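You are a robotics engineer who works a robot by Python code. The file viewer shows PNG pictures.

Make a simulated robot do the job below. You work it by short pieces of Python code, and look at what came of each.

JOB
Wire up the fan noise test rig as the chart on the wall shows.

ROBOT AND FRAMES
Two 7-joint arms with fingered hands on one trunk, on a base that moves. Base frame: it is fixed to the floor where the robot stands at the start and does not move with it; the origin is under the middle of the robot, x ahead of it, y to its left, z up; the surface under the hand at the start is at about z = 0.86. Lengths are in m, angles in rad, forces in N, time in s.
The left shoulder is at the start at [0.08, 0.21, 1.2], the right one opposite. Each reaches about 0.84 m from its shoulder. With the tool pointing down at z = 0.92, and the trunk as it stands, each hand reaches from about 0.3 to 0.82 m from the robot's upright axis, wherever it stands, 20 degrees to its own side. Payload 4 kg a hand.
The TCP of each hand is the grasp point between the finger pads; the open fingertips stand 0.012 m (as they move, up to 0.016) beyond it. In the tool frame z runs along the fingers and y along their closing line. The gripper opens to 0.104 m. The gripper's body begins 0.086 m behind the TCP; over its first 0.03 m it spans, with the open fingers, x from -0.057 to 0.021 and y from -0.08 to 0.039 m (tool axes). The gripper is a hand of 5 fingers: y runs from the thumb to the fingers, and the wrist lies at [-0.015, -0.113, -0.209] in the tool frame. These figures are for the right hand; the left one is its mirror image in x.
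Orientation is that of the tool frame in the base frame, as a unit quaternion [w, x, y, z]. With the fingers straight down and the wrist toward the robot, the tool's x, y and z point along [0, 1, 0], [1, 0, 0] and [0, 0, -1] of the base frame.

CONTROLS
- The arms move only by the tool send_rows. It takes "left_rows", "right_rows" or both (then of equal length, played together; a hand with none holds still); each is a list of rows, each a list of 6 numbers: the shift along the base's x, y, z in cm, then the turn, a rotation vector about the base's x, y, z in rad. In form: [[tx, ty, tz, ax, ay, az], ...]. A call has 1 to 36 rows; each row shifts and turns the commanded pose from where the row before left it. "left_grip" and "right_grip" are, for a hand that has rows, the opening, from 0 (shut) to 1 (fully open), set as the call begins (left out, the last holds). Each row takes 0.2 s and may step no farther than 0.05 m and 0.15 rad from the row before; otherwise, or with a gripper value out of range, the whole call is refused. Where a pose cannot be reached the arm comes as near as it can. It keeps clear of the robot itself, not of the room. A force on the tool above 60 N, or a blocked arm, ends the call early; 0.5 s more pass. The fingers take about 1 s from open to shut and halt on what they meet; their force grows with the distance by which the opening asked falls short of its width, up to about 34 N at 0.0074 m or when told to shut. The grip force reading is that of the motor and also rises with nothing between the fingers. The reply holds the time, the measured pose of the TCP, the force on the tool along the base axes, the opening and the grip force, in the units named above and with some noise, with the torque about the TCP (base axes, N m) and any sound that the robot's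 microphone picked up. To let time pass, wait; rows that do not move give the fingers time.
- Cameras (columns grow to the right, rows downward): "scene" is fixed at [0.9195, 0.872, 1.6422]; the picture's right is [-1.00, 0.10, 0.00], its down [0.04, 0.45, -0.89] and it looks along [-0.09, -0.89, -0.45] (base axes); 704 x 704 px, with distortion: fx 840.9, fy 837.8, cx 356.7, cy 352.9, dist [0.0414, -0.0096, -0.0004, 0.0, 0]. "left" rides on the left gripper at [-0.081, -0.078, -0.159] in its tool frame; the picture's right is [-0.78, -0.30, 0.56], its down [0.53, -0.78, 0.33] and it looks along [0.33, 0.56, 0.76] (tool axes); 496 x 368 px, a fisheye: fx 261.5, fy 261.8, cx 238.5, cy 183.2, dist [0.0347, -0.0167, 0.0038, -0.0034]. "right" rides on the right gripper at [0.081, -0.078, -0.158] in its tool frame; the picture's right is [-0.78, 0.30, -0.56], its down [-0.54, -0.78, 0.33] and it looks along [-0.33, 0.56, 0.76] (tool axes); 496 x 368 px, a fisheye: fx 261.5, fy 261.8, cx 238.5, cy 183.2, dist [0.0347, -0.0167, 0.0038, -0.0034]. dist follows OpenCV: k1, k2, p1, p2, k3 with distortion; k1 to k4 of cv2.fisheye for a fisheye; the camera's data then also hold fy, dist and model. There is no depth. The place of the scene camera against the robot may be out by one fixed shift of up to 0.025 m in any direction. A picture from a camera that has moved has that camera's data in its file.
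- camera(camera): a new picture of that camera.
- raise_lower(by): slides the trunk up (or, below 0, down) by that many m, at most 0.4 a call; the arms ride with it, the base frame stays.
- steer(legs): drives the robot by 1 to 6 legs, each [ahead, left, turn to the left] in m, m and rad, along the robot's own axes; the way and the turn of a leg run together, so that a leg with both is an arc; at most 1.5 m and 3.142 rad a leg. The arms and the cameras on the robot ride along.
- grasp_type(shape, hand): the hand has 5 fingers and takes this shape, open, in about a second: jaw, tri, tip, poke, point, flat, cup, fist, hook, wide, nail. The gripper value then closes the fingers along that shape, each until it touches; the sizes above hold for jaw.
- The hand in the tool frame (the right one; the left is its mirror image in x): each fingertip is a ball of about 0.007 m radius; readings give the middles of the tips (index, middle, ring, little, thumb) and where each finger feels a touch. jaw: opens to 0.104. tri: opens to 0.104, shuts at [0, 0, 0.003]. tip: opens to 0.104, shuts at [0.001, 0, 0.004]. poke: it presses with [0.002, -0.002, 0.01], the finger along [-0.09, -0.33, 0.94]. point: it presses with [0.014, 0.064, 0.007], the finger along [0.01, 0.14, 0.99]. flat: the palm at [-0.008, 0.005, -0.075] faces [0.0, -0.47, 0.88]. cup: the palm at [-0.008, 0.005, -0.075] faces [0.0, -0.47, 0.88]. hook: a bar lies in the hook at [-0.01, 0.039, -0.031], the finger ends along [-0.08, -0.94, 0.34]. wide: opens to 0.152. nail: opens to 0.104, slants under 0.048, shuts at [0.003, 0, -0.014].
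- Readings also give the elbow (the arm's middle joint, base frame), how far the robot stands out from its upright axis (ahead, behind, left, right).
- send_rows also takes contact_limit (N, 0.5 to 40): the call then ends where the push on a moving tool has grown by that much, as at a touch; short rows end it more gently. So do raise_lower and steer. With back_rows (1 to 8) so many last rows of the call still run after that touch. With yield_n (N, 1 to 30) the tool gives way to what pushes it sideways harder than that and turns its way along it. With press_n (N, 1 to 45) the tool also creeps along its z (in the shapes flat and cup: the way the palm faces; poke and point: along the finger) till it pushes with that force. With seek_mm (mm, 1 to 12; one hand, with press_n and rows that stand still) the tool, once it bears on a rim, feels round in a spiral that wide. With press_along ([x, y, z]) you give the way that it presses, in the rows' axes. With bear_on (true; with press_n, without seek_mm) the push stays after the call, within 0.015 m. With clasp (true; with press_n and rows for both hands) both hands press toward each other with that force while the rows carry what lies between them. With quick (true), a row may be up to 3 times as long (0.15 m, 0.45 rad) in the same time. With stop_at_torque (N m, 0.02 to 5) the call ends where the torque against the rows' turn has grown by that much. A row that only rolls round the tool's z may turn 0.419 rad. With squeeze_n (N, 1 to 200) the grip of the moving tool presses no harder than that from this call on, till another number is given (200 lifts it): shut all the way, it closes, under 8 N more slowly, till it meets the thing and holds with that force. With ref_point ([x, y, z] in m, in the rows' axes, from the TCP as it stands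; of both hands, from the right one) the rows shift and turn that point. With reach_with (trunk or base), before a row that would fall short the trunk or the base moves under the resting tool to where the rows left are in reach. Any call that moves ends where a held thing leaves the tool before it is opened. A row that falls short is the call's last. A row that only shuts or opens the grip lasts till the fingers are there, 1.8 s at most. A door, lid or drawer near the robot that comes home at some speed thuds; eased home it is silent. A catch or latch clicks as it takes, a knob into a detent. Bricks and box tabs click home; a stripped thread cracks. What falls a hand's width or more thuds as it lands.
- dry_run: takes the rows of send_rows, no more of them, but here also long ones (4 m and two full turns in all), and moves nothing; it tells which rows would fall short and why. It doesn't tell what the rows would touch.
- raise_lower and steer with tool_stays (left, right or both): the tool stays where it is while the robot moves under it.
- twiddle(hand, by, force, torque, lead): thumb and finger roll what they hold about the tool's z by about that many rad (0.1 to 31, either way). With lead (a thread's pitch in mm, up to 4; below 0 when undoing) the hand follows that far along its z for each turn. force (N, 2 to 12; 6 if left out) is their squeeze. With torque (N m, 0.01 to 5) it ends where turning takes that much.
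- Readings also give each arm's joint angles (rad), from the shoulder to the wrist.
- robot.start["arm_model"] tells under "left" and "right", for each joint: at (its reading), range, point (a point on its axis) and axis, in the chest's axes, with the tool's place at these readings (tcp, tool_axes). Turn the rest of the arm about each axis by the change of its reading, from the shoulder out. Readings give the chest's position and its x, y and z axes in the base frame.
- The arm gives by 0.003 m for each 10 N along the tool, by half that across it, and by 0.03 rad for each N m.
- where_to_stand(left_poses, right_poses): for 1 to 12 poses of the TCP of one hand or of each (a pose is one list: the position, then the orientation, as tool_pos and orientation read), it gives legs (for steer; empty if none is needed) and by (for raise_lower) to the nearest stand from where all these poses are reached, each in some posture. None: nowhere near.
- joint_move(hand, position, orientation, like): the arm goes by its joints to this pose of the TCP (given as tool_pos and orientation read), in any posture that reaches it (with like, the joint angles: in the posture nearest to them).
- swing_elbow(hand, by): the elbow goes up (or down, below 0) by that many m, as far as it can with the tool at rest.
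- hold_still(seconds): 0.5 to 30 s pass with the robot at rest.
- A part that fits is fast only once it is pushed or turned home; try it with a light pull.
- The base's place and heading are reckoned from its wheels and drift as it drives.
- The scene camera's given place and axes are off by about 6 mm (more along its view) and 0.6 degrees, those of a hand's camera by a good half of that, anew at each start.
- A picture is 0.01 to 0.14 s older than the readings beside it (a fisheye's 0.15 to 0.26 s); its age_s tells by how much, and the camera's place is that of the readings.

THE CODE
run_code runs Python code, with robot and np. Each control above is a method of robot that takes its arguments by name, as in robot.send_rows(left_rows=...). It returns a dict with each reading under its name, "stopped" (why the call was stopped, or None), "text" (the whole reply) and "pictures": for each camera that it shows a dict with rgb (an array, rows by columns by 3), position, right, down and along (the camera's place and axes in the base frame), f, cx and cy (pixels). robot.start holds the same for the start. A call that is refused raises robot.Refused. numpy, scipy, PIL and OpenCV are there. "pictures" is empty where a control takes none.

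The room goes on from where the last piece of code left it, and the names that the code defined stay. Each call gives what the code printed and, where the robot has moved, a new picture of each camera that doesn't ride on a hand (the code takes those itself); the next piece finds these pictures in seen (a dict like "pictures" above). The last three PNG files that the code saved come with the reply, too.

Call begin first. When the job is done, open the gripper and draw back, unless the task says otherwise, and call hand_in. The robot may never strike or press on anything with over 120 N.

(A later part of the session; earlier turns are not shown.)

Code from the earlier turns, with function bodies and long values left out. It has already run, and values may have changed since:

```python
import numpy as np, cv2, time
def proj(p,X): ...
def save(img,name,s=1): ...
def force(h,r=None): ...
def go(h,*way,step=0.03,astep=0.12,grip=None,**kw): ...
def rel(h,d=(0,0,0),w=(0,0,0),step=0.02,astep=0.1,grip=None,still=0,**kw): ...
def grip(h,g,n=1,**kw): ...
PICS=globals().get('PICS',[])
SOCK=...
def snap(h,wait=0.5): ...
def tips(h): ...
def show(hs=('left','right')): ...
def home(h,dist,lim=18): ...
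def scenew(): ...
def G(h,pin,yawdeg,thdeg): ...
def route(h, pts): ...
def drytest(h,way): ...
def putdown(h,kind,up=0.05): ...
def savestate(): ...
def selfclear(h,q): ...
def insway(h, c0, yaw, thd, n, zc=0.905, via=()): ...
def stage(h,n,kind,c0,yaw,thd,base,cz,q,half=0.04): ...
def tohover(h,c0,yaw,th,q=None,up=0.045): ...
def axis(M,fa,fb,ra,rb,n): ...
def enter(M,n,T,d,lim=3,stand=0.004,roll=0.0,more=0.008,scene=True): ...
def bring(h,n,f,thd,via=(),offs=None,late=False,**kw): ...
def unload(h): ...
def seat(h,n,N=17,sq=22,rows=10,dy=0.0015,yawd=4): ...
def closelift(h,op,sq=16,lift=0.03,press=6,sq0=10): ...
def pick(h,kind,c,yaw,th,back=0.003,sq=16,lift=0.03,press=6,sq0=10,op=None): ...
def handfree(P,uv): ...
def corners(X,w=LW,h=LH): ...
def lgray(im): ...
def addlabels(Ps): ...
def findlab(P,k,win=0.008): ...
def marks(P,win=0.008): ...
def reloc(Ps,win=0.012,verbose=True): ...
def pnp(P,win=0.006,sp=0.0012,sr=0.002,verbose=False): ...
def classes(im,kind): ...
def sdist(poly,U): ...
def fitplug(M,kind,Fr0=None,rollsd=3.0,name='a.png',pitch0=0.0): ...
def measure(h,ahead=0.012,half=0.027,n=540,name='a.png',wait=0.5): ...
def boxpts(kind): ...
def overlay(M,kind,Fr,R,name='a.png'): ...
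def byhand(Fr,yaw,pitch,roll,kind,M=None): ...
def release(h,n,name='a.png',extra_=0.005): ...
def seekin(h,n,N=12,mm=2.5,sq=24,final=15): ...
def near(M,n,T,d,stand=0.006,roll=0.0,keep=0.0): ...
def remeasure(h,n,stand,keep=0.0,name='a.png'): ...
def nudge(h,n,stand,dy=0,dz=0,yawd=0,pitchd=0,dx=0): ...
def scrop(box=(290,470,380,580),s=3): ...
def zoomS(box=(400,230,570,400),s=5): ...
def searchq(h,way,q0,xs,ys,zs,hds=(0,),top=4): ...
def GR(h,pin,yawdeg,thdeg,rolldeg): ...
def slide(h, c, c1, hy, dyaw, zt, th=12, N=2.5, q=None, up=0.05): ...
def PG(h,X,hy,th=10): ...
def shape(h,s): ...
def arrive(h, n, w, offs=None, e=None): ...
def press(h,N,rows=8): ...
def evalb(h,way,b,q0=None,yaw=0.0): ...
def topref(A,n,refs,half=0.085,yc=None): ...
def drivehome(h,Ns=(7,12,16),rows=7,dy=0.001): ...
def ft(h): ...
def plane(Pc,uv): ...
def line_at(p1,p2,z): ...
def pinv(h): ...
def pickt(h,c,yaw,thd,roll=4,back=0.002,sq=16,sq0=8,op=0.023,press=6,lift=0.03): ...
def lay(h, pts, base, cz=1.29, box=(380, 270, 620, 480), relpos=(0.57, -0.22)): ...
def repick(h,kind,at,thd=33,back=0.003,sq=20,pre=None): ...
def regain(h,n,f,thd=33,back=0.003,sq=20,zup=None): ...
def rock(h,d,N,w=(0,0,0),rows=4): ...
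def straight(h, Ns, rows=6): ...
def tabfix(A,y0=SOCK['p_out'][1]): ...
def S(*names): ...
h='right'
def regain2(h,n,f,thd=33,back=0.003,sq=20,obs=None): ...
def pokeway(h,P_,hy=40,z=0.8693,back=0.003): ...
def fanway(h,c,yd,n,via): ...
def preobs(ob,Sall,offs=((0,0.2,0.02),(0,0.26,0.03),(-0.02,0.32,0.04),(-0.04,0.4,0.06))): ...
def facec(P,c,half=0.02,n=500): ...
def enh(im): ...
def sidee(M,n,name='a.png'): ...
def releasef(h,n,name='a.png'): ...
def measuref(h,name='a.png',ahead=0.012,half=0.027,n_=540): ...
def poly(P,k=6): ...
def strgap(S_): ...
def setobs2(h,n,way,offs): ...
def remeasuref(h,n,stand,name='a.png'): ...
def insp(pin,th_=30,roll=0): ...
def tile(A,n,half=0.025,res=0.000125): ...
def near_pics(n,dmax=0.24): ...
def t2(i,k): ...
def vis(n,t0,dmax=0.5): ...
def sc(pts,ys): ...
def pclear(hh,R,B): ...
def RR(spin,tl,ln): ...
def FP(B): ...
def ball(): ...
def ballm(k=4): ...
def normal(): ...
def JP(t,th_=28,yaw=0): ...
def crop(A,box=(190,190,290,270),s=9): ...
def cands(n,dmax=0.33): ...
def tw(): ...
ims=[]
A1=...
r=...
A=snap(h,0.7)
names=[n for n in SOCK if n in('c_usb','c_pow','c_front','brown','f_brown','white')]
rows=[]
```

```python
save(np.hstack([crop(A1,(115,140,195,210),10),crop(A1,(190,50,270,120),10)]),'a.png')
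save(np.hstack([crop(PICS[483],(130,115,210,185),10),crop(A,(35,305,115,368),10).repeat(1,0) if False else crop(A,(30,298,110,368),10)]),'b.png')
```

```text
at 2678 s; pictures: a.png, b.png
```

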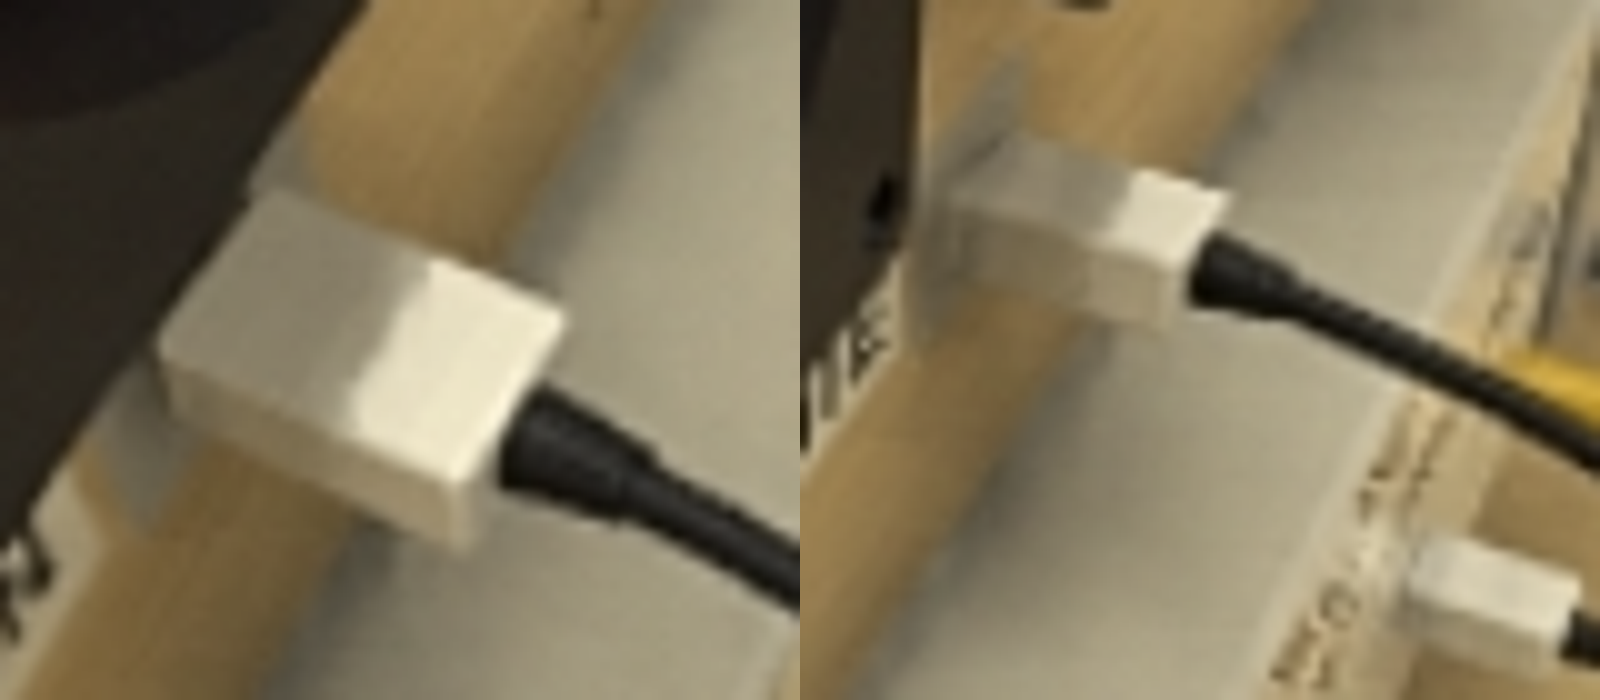

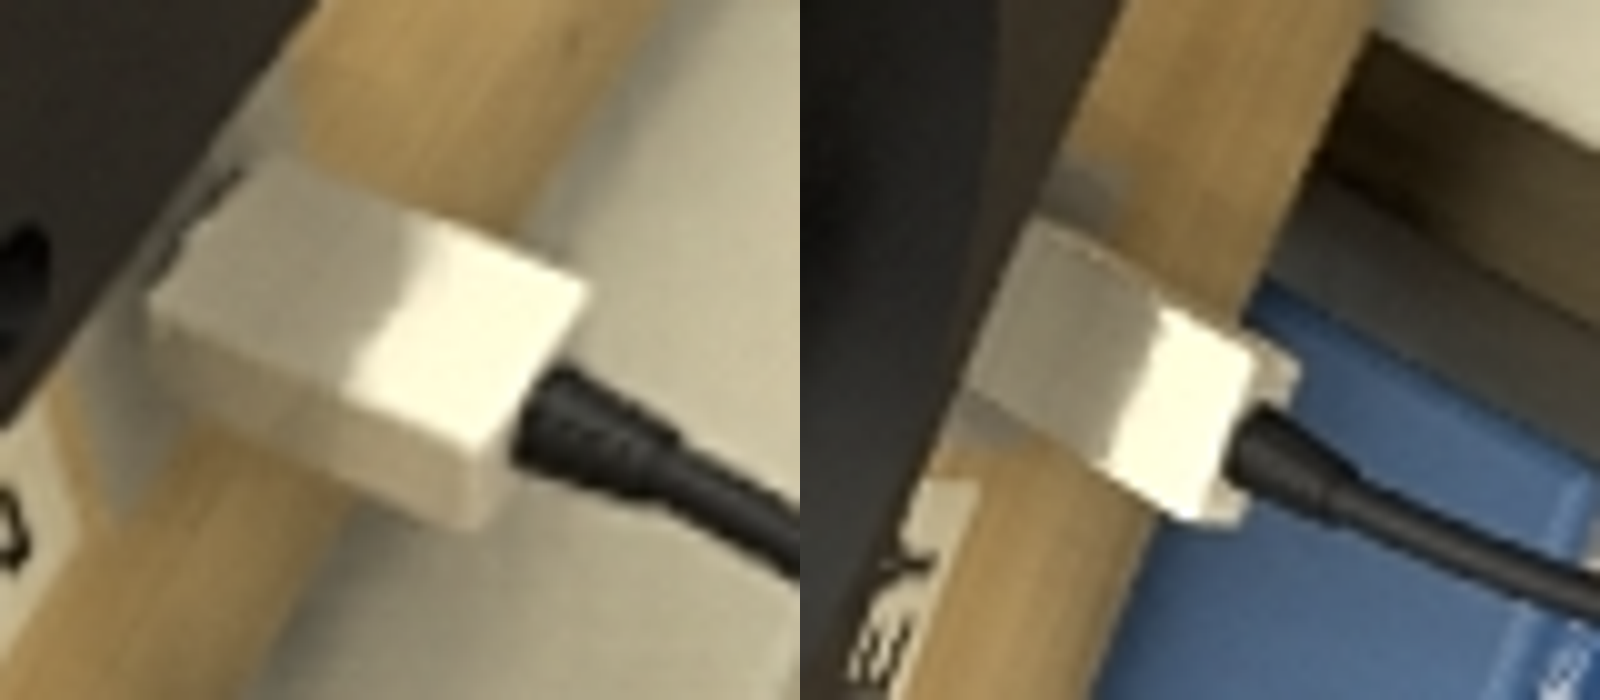

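```python
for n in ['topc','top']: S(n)
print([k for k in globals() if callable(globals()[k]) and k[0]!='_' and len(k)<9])
ims=[]
for i in (483,484,487,len(PICS)-3):
    P=PICS[i]; print(i,np.round(P['position'],4))
    ims.append(tile(P,'brown',half=0.02,res=0.0001))
save(np.hstack(ims),'a.png')
save(np.hstack([crop(PICS[484],(140,100,220,160),11),crop(PICS[487],(140,100,220,160),11)]),'b.png')
```

```text
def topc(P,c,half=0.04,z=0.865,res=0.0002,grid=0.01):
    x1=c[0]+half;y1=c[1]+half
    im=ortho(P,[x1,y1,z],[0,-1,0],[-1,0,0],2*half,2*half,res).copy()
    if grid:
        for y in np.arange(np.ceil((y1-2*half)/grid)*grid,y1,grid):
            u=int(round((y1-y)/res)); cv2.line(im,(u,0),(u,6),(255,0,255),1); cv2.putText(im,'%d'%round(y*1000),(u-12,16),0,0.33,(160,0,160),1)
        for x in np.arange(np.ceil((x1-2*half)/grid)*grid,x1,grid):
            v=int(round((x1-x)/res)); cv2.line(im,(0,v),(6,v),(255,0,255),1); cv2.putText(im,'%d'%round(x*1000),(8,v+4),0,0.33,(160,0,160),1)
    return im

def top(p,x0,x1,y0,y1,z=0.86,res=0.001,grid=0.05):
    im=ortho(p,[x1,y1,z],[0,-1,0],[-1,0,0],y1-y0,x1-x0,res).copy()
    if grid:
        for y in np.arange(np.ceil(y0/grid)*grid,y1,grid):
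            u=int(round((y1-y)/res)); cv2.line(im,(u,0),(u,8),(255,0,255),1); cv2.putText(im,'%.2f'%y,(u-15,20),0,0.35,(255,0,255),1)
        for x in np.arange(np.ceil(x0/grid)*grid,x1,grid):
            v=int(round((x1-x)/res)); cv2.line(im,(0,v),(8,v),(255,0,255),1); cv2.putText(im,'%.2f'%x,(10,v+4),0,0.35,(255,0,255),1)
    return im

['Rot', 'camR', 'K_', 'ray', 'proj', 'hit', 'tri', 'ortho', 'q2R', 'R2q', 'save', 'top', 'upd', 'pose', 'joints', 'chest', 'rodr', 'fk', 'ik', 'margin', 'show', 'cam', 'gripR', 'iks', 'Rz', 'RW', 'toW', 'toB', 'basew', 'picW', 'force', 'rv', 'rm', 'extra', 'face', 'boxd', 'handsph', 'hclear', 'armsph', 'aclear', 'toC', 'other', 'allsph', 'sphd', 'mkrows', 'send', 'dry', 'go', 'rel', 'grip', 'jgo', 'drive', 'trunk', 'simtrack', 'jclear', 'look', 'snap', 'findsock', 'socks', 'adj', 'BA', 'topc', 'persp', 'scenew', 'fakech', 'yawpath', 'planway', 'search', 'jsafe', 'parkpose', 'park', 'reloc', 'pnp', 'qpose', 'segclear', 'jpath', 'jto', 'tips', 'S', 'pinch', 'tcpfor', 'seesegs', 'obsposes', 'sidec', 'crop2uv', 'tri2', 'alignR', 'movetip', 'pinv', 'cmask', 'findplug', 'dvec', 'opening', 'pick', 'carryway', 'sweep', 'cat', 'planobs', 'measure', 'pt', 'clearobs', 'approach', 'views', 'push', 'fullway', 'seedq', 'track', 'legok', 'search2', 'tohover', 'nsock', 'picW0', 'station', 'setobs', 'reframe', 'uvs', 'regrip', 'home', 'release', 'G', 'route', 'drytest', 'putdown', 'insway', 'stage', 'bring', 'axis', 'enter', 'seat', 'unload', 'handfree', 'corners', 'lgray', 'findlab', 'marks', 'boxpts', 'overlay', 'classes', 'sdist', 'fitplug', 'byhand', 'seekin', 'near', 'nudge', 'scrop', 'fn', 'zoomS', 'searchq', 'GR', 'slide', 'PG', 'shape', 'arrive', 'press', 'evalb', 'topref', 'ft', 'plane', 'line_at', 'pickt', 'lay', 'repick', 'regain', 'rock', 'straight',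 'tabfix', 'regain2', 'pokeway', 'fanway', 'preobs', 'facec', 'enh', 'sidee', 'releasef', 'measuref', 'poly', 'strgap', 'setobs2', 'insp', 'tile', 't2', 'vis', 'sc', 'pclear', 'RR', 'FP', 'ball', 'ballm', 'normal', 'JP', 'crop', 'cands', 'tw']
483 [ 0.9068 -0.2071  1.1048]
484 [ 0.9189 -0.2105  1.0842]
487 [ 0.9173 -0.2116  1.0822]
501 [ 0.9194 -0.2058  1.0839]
at 2678 s; pictures: a.png, b.png
```

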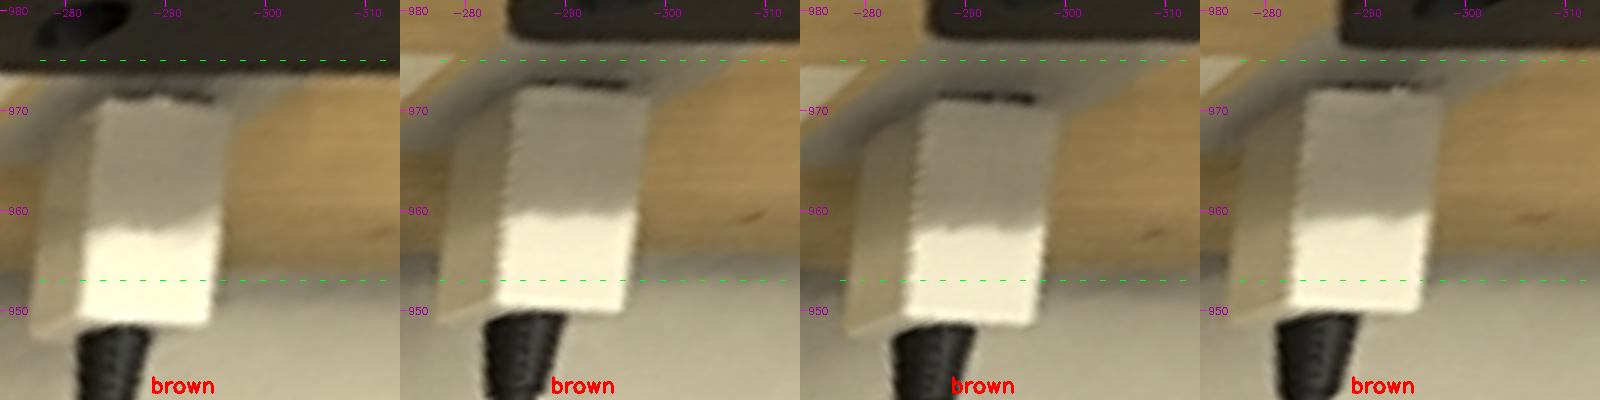

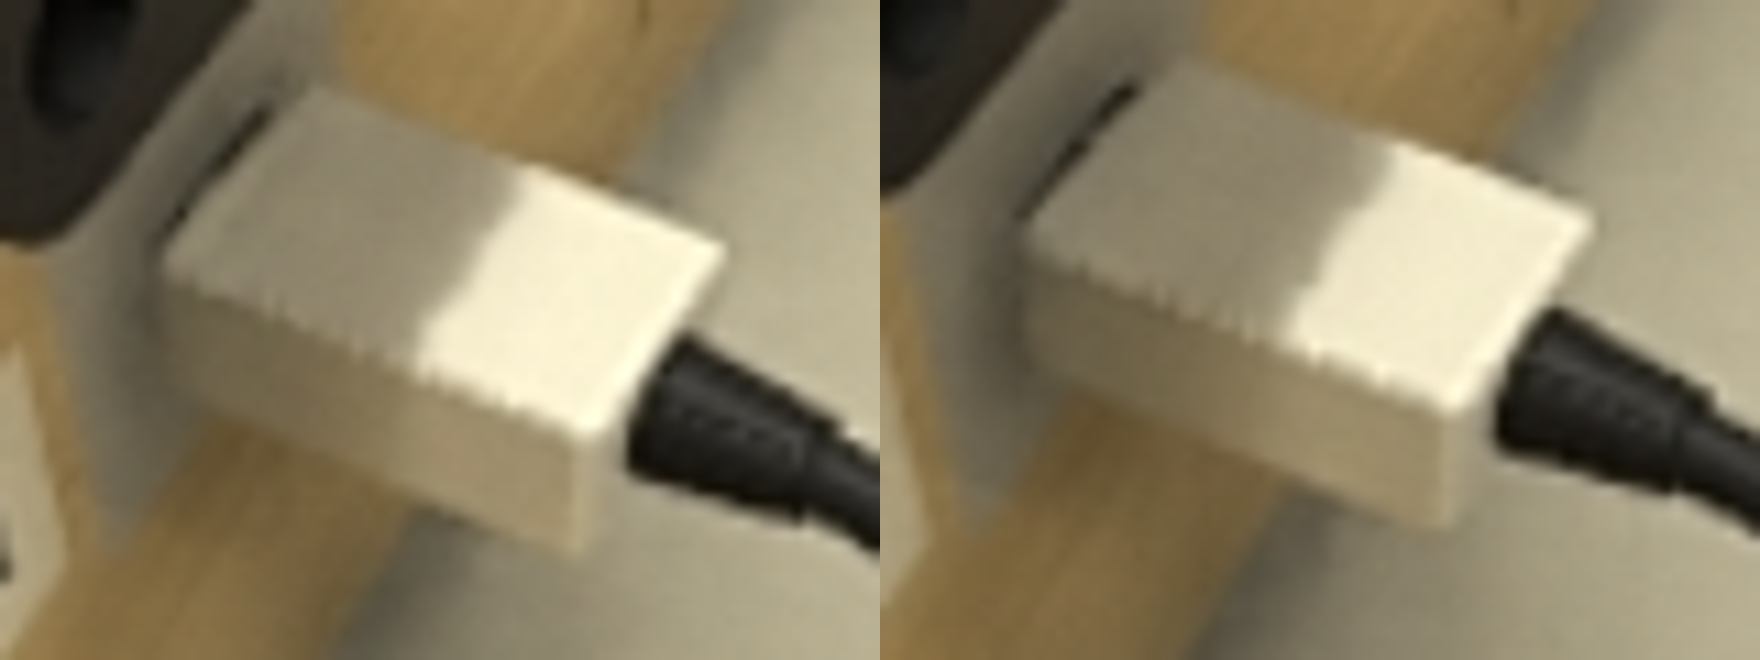

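```python
def vis2(P,n):
    X=SOCK[n]-[0.01,0,0]; d=X-np.array(P['position']); 
    if np.linalg.norm(d)>0.25 or d@np.array(P['along'])<0.3*np.linalg.norm(d): return False
    u=np.ravel(proj(P,X[None] if False else X)); return 15<u[0]<480 and 15<u[1]<353
for n in ('white','grey','green','brown'):
    print(n,[(P['id'],P['hand'][0],round(P['r']['time_s']),int(1000*np.linalg.norm(SOCK[n]-P['position']))) for P in PICS[280:] if 'hand' in P and vis2(P,n)])
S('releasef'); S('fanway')
```

```text
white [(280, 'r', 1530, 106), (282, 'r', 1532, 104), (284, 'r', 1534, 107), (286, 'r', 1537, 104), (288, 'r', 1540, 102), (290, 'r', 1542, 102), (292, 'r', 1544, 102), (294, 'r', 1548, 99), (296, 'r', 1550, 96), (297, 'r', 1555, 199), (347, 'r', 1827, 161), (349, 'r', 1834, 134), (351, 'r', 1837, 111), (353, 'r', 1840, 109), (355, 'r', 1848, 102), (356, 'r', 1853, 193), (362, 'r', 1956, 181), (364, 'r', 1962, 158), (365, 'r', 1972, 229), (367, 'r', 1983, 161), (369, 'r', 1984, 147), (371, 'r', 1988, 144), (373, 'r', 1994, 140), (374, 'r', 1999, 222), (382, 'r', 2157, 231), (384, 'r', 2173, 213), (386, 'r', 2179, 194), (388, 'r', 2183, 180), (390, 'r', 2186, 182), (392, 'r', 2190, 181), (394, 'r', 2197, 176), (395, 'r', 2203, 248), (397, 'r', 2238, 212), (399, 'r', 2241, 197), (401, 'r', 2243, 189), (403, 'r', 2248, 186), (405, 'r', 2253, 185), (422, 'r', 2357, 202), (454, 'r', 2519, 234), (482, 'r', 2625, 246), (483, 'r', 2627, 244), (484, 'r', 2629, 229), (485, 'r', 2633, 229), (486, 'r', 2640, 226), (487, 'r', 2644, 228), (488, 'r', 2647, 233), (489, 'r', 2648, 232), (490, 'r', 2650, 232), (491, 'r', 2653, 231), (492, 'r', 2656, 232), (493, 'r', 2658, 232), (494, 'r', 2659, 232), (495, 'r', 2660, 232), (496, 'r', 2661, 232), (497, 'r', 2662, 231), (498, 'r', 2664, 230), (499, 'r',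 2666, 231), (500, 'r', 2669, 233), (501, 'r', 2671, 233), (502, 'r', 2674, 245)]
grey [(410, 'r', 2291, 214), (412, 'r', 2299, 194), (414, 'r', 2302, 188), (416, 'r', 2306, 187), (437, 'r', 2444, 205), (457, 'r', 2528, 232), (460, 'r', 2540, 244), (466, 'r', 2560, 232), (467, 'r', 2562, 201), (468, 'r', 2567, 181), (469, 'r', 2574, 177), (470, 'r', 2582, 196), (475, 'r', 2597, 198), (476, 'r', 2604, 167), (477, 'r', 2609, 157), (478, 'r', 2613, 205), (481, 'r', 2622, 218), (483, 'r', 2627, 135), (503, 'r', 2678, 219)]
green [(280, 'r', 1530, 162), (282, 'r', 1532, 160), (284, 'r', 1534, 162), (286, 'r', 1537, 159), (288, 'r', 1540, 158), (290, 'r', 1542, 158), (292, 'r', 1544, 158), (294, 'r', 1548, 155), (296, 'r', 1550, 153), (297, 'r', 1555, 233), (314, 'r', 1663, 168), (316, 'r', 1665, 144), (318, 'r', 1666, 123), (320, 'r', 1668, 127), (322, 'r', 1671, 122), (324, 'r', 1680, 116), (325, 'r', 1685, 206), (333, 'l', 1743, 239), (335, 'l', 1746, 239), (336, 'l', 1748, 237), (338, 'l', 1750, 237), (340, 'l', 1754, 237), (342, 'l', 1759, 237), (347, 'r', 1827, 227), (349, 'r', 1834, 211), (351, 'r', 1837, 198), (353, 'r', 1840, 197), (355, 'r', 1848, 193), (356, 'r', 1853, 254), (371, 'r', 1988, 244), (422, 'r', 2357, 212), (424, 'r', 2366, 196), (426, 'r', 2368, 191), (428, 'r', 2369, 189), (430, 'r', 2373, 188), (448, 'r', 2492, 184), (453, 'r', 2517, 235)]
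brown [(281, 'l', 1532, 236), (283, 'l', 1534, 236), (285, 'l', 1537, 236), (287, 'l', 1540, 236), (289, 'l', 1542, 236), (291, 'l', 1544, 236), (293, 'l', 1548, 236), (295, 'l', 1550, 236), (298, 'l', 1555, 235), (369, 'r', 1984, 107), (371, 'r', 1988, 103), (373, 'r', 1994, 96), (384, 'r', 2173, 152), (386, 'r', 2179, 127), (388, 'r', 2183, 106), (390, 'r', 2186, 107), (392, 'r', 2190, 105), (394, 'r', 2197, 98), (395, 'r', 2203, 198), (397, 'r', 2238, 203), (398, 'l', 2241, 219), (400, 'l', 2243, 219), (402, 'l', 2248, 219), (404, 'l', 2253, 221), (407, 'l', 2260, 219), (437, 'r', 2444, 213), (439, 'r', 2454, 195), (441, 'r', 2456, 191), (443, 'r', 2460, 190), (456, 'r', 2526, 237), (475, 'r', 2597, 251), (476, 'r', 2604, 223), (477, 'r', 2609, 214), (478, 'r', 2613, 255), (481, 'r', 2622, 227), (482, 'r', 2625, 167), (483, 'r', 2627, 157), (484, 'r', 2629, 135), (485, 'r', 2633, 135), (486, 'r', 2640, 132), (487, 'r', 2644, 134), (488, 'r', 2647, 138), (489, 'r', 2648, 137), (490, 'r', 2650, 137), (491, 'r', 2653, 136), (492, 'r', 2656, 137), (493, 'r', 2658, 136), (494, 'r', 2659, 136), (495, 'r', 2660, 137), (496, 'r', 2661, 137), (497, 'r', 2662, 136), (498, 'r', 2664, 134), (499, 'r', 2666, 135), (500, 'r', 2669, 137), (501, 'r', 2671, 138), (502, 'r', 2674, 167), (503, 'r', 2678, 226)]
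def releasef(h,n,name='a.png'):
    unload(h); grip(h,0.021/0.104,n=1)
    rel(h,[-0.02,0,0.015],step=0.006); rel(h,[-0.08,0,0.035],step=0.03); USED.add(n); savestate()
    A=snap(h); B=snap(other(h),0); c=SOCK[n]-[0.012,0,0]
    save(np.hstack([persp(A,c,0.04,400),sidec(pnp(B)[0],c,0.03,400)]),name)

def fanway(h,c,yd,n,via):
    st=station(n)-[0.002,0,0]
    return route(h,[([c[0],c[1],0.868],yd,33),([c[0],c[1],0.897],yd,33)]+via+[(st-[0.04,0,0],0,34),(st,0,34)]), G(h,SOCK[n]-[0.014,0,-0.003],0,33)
at 2678 s; pictures: none, as the robot has not moved
```

```python
L=[(392,'brown'),(394,'brown'),(395,'brown'),(501,'brown'),(294,'white'),(296,'white'),(355,'white'),(501,'white'),(324,'green'),(355,'green'),(477,'grey'),(483,'grey')]
ims=[]
for i,n in L:
    im=tile(PICS[i],n,half=0.02,res=0.0001); cv2.putText(im,str(i),(5,390),0,0.7,(255,0,0),2); ims.append(im)
save(np.vstack([np.hstack(ims[k:k+4]) for k in (0,4,8)]),'a.png')
```

```text
at 2678 s; pictures: a.png
```

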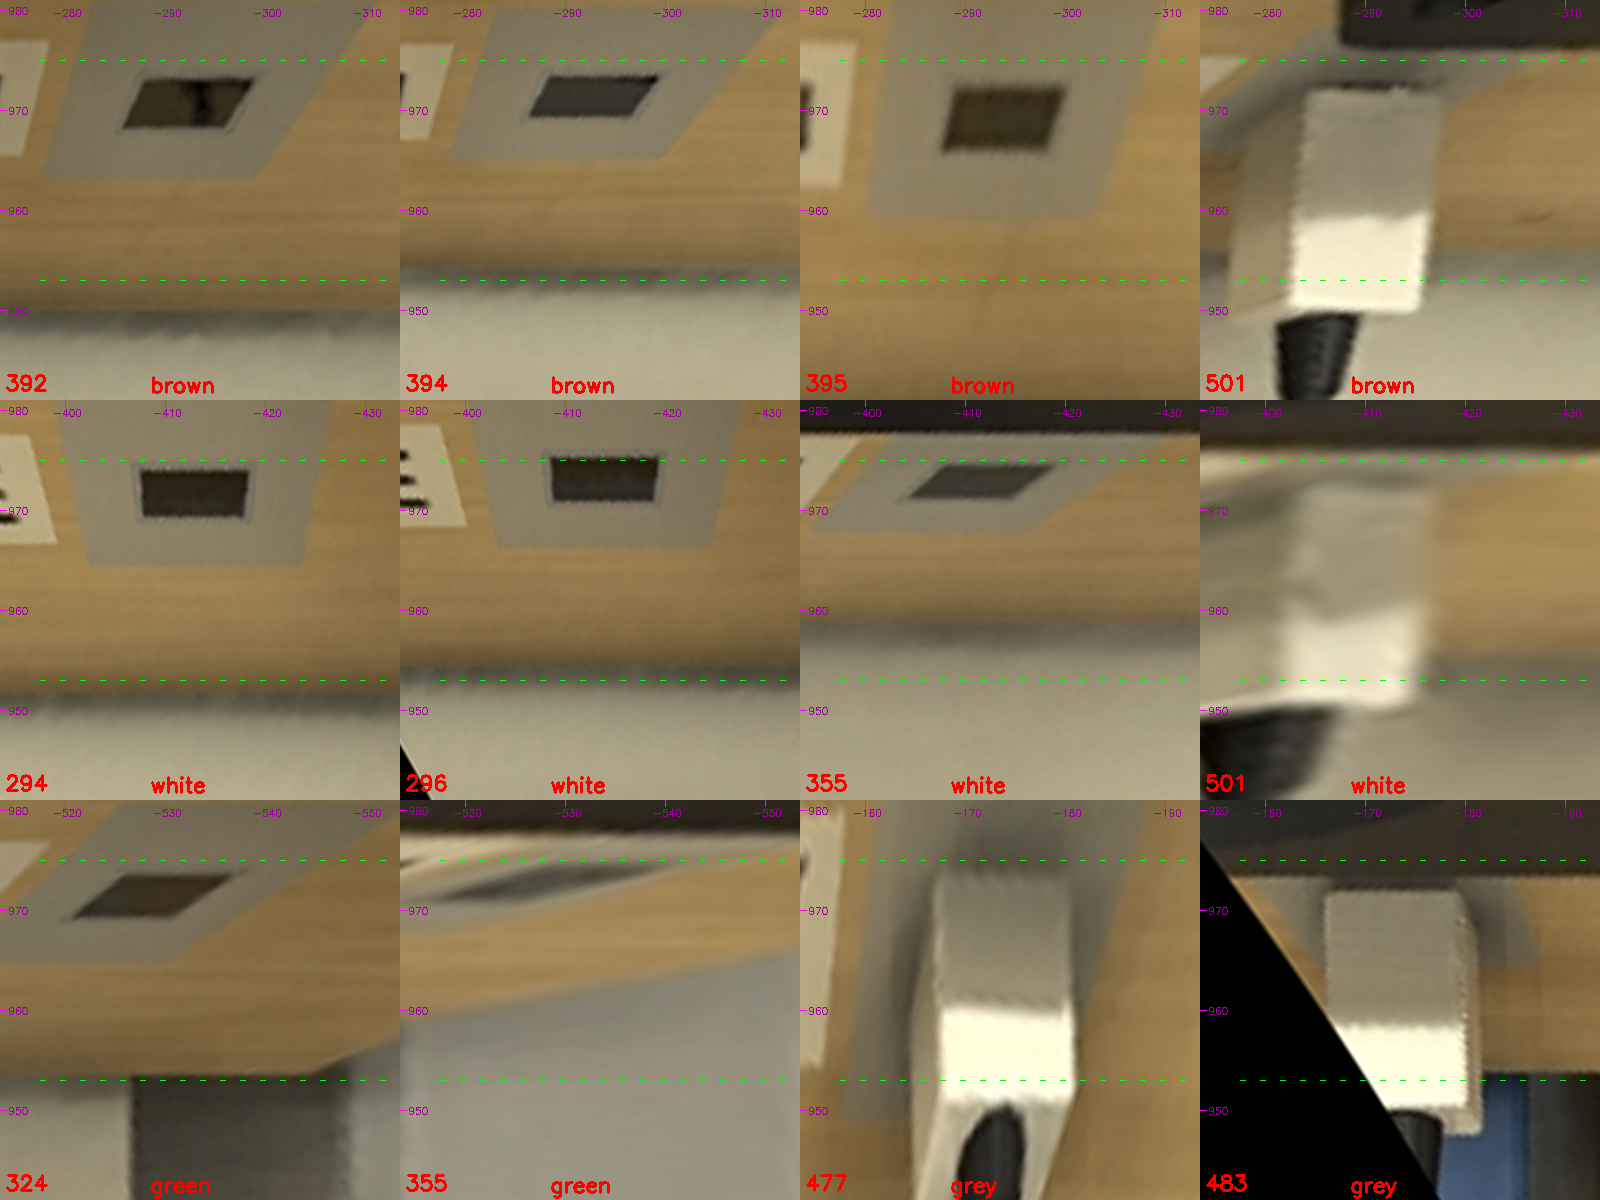

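```python
print([(P['id'],P.get('hand','s')[0],round(P['r']['time_s']) if 'r' in P else None) for P in PICS[400:460]])
L=[(443,'brown'),(444,'brown'),(445,'brown'),(456,'brown'),(476,'brown'),(477,'brown'),(478,'brown'),(481,'brown'),(405,'white'),(406,'white'),(422,'white'),(454,'white'),(430,'green'),(431,'green'),(448,'green'),(453,'green')]
ims=[]
for i,n in L:
    im=tile(PICS[i],n,half=0.02,res=0.0001); cv2.putText(im,str(i),(5,390),0,0.7,(255,0,0),2); ims.append(im)
save(np.vstack([np.hstack(ims[k:k+4]) for k in (0,4,8,12)]),'a.png')
```

```text
[(400, 'l', 2243), (401, 'r', 2243), (402, 'l', 2248), (403, 'r', 2248), (404, 'l', 2253), (405, 'r', 2253), (406, 'r', 2260), (407, 'l', 2260), (408, 'r', 2274), (409, 'r', 2289), (410, 'r', 2291), (411, 'l', 2299), (412, 'r', 2299), (413, 'l', 2302), (414, 'r', 2302), (415, 'l', 2306), (416, 'r', 2306), (417, 'r', 2316), (418, 'l', 2316), (419, 'r', 2334), (420, 'r', 2337), (421, 'r', 2355), (422, 'r', 2357), (423, 'l', 2366), (424, 'r', 2366), (425, 'l', 2368), (426, 'r', 2368), (427, 'l', 2369), (428, 'r', 2369), (429, 'l', 2373), (430, 'r', 2373), (431, 'r', 2386), (432, 'l', 2386), (433, 'r', 2403), (434, 'r', 2421), (435, 'r', 2428), (436, 'r', 2430), (437, 'r', 2444), (438, 'l', 2454), (439, 'r', 2454), (440, 'l', 2456), (441, 'r', 2456), (442, 'l', 2460), (443, 'r', 2460), (444, 'r', 2475), (445, 'l', 2475), (446, 'r', 2487), (447, 'r', 2489), (448, 'r', 2492), (449, 'r', 2498), (450, 'r', 2506), (451, 'r', 2508), (452, 'r', 2514), (453, 'r', 2517), (454, 'r', 2519), (455, 'r', 2523), (456, 'r', 2526), (457, 'r', 2528), (458, 'r', 2530), (459, 'r', 2536)]
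at 2678 s; pictures: a.png
```

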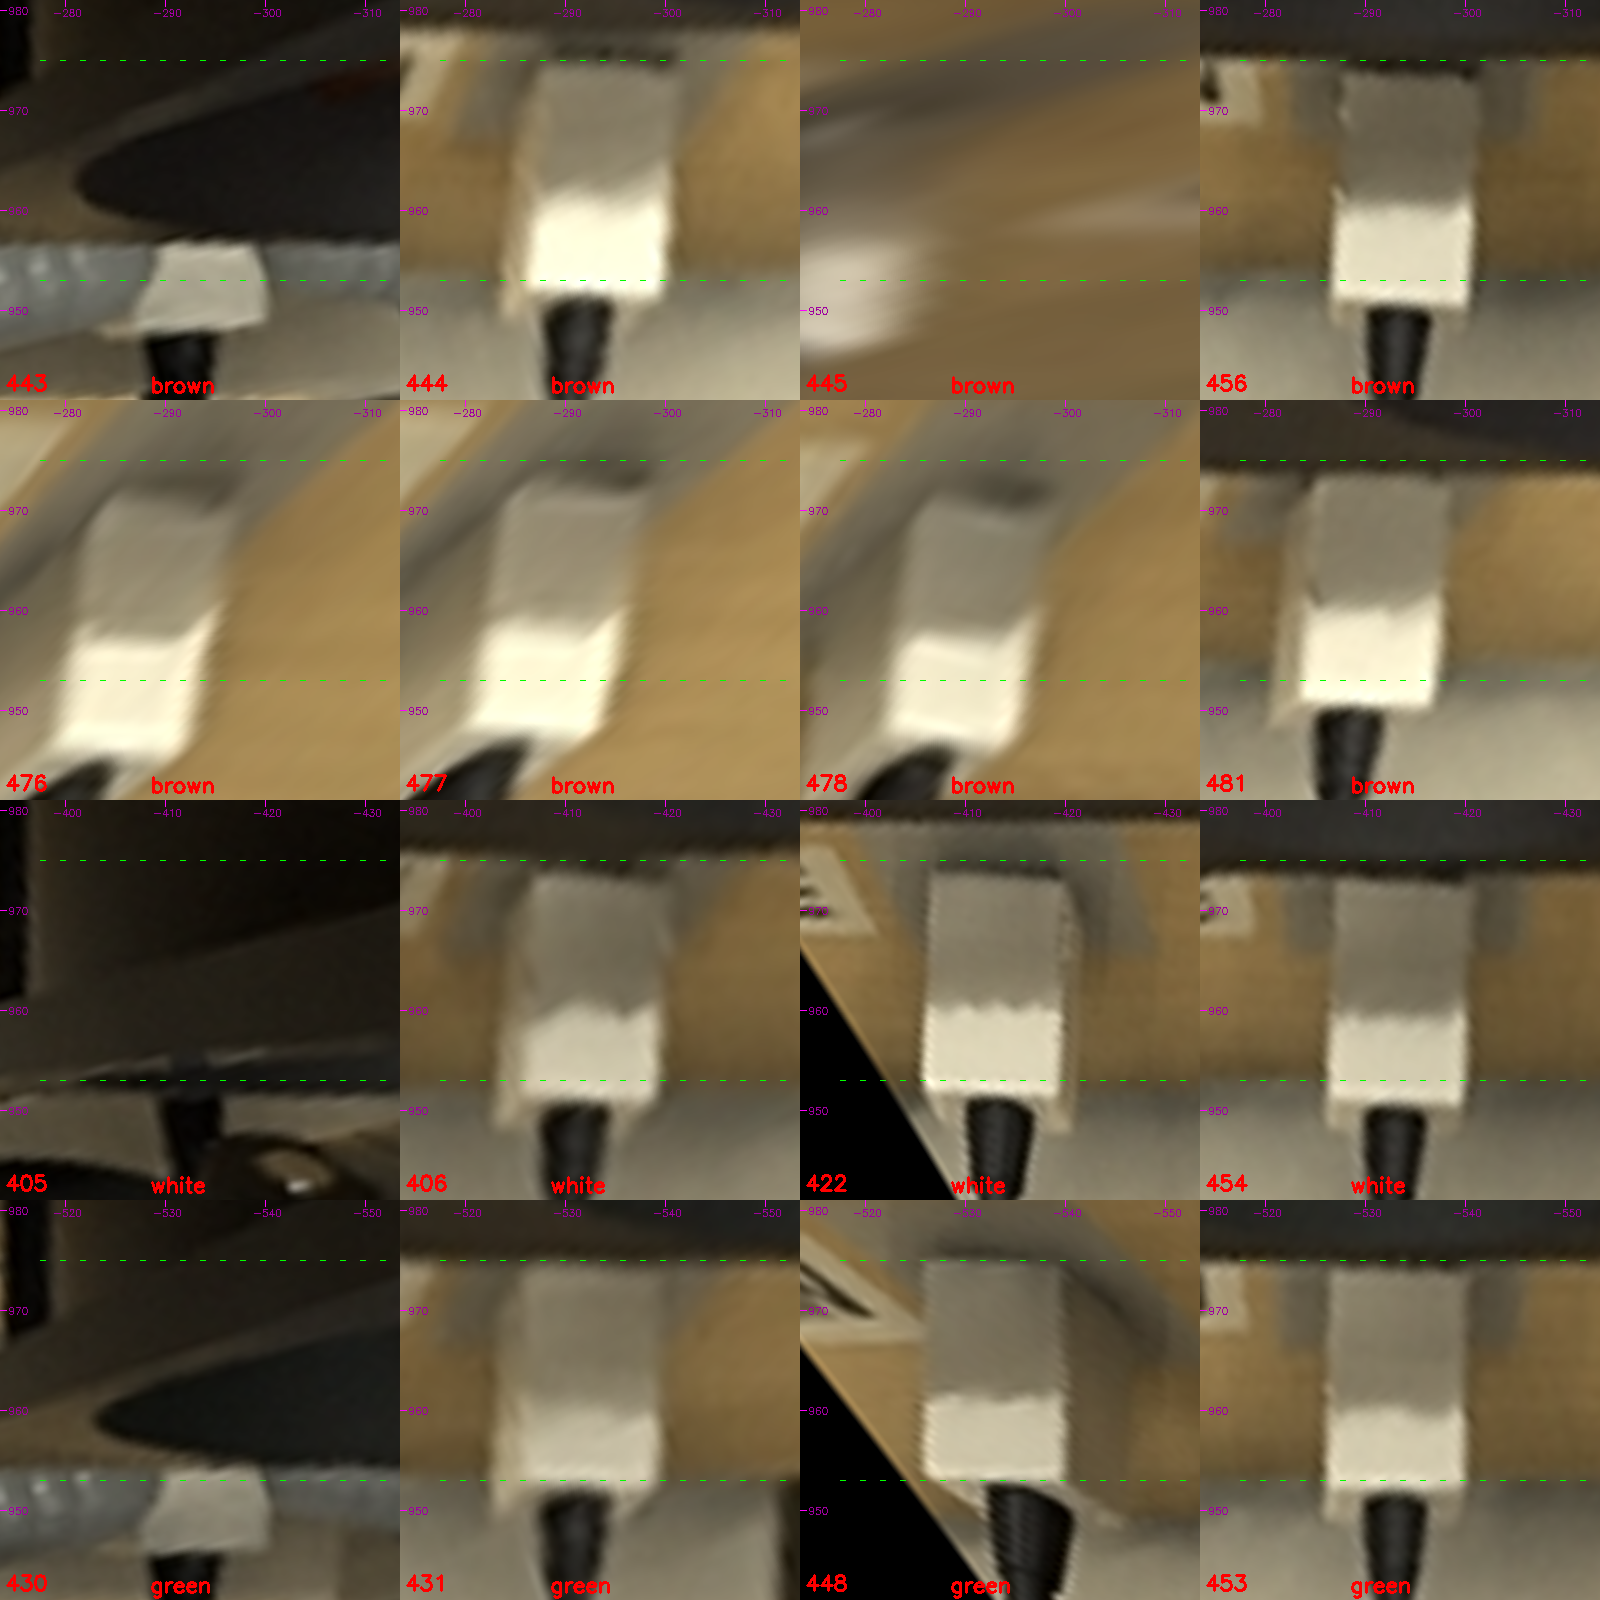

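```python
print([(i,np.round(PICS[i]['position'],3).tolist()) for i in range(449,467)])
def best(n,k=3,lo=449):
    c=[]
    for P in PICS[lo:]:
        if 'hand' not in P: continue
        X=SOCK[n]-[0.01,0,0]; d=X-np.array(P['position']); u=np.ravel(proj(P,X))
        if d@np.array(P['along'])>0.3*np.linalg.norm(d) and 15<u[0]<480 and 15<u[1]<353: c.append((np.linalg.norm(d)*(1+abs(d[1])/np.linalg.norm(d)),P['id']))
    return [i for _,i in sorted(c)]
for n in SOCK: print(n,best(n)[:8])
```

```text
[(449, [0.914, -0.644, 1.08]), (450, [0.927, -0.643, 1.078]), (451, [0.933, -0.643, 1.076]), (452, [0.89, -0.657, 1.114]), (453, [0.855, -0.532, 1.195]), (454, [0.857, -0.414, 1.195]), (455, [0.8, -0.05, 1.225]), (456, [0.856, -0.295, 1.197]), (457, [0.856, -0.173, 1.193]), (458, [0.857, -0.064, 1.196]), (459, [0.656, 0.277, 1.226]), (460, [0.867, 0.005, 1.121]), (461, [0.866, 0.129, 1.121]), (462, [0.867, 0.247, 1.119]), (463, [0.865, 0.327, 1.118]), (464, [0.887, 0.245, 1.106]), (465, [0.836, -0.019, 1.205]), (466, [0.866, -0.018, 1.126])]
mic_out [463, 459]
m_mic [464, 462, 463, 459]
m_usb [464, 462, 463, 459]
m_pow [461, 464, 462, 463, 459]
s_left [460, 461, 465, 464, 462, 463, 459]
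s_right [468, 469, 467, 470, 466, 460, 465, 455]
l_left [477, 476, 469, 468, 475, 478, 470, 467]
l_right [477, 476, 475, 478, 457, 469, 468, 470]
c_pow [487, 486, 491, 484, 485, 498, 499, 493]
c_usb [487, 486, 484, 485, 491, 498, 499, 493]
c_front [487, 486, 484, 485, 456, 491, 498, 499]
c_rear [454, 456, 487, 486, 484, 485, 491, 498]
c_top [454, 456, 486, 487, 484, 485, 491, 499]
c_side [453, 454, 456, 486, 487, 484, 485, 491]
c_heat [453, 449, 452, 454, 456, 473, 472, 486]
p_out [451, 450, 449, 452, 453, 454, 456, 473]
grey [483, 477, 476, 457, 475, 478, 481, 503]
brown [486, 487, 485, 484, 498, 499, 491, 497]
white [454, 456, 486, 487, 485, 484, 498, 499]
green [453, 454, 456, 473, 472, 502, 482, 503]
at 2678 s; pictures: none, as the robot has not moved
```

```python
def T(i,n,half=0.022,res=0.00011):
    P=PICS[i]
    try:
        Q,k=pnp(P,win=0.012)
        if k>=3: P=Q
    except Exception as e: k=-1
    im=tile(P,n,half=half,res=res); cv2.putText(im,'%d/%d'%(i,k),(5,390),0,0.6,(255,0,0),2); return im[:400,:400]
L=[(456,'c_front'),(503,'c_front'),(454,'c_rear'),(483,'c_rear'),(454,'c_top'),(484,'c_top'),(453,'c_side'),(484,'c_side'),(453,'c_heat'),(452,'c_heat'),(452,'p_out'),(451,'p_out')]
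ims=[T(i,n) for i,n in L]
save(np.vstack([np.hstack(ims[k:k+4]) for k in (0,4,8)]),'a.png')
L=[(463,'mic_out'),(463,'m_mic'),(462,'m_mic'),(464,'m_usb'),(462,'m_usb'),(461,'m_pow'),(461,'s_left'),(460,'s_left'),(460,'s_right'),(468,'s_right'),(477,'l_left'),(477,'l_right')]
ims=[T(i,n) for i,n in L]
save(np.vstack([np.hstack(ims[k:k+4]) for k in (0,4,8)]),'b.png')
```

```text
at 2678 s; pictures: a.png, b.png
```

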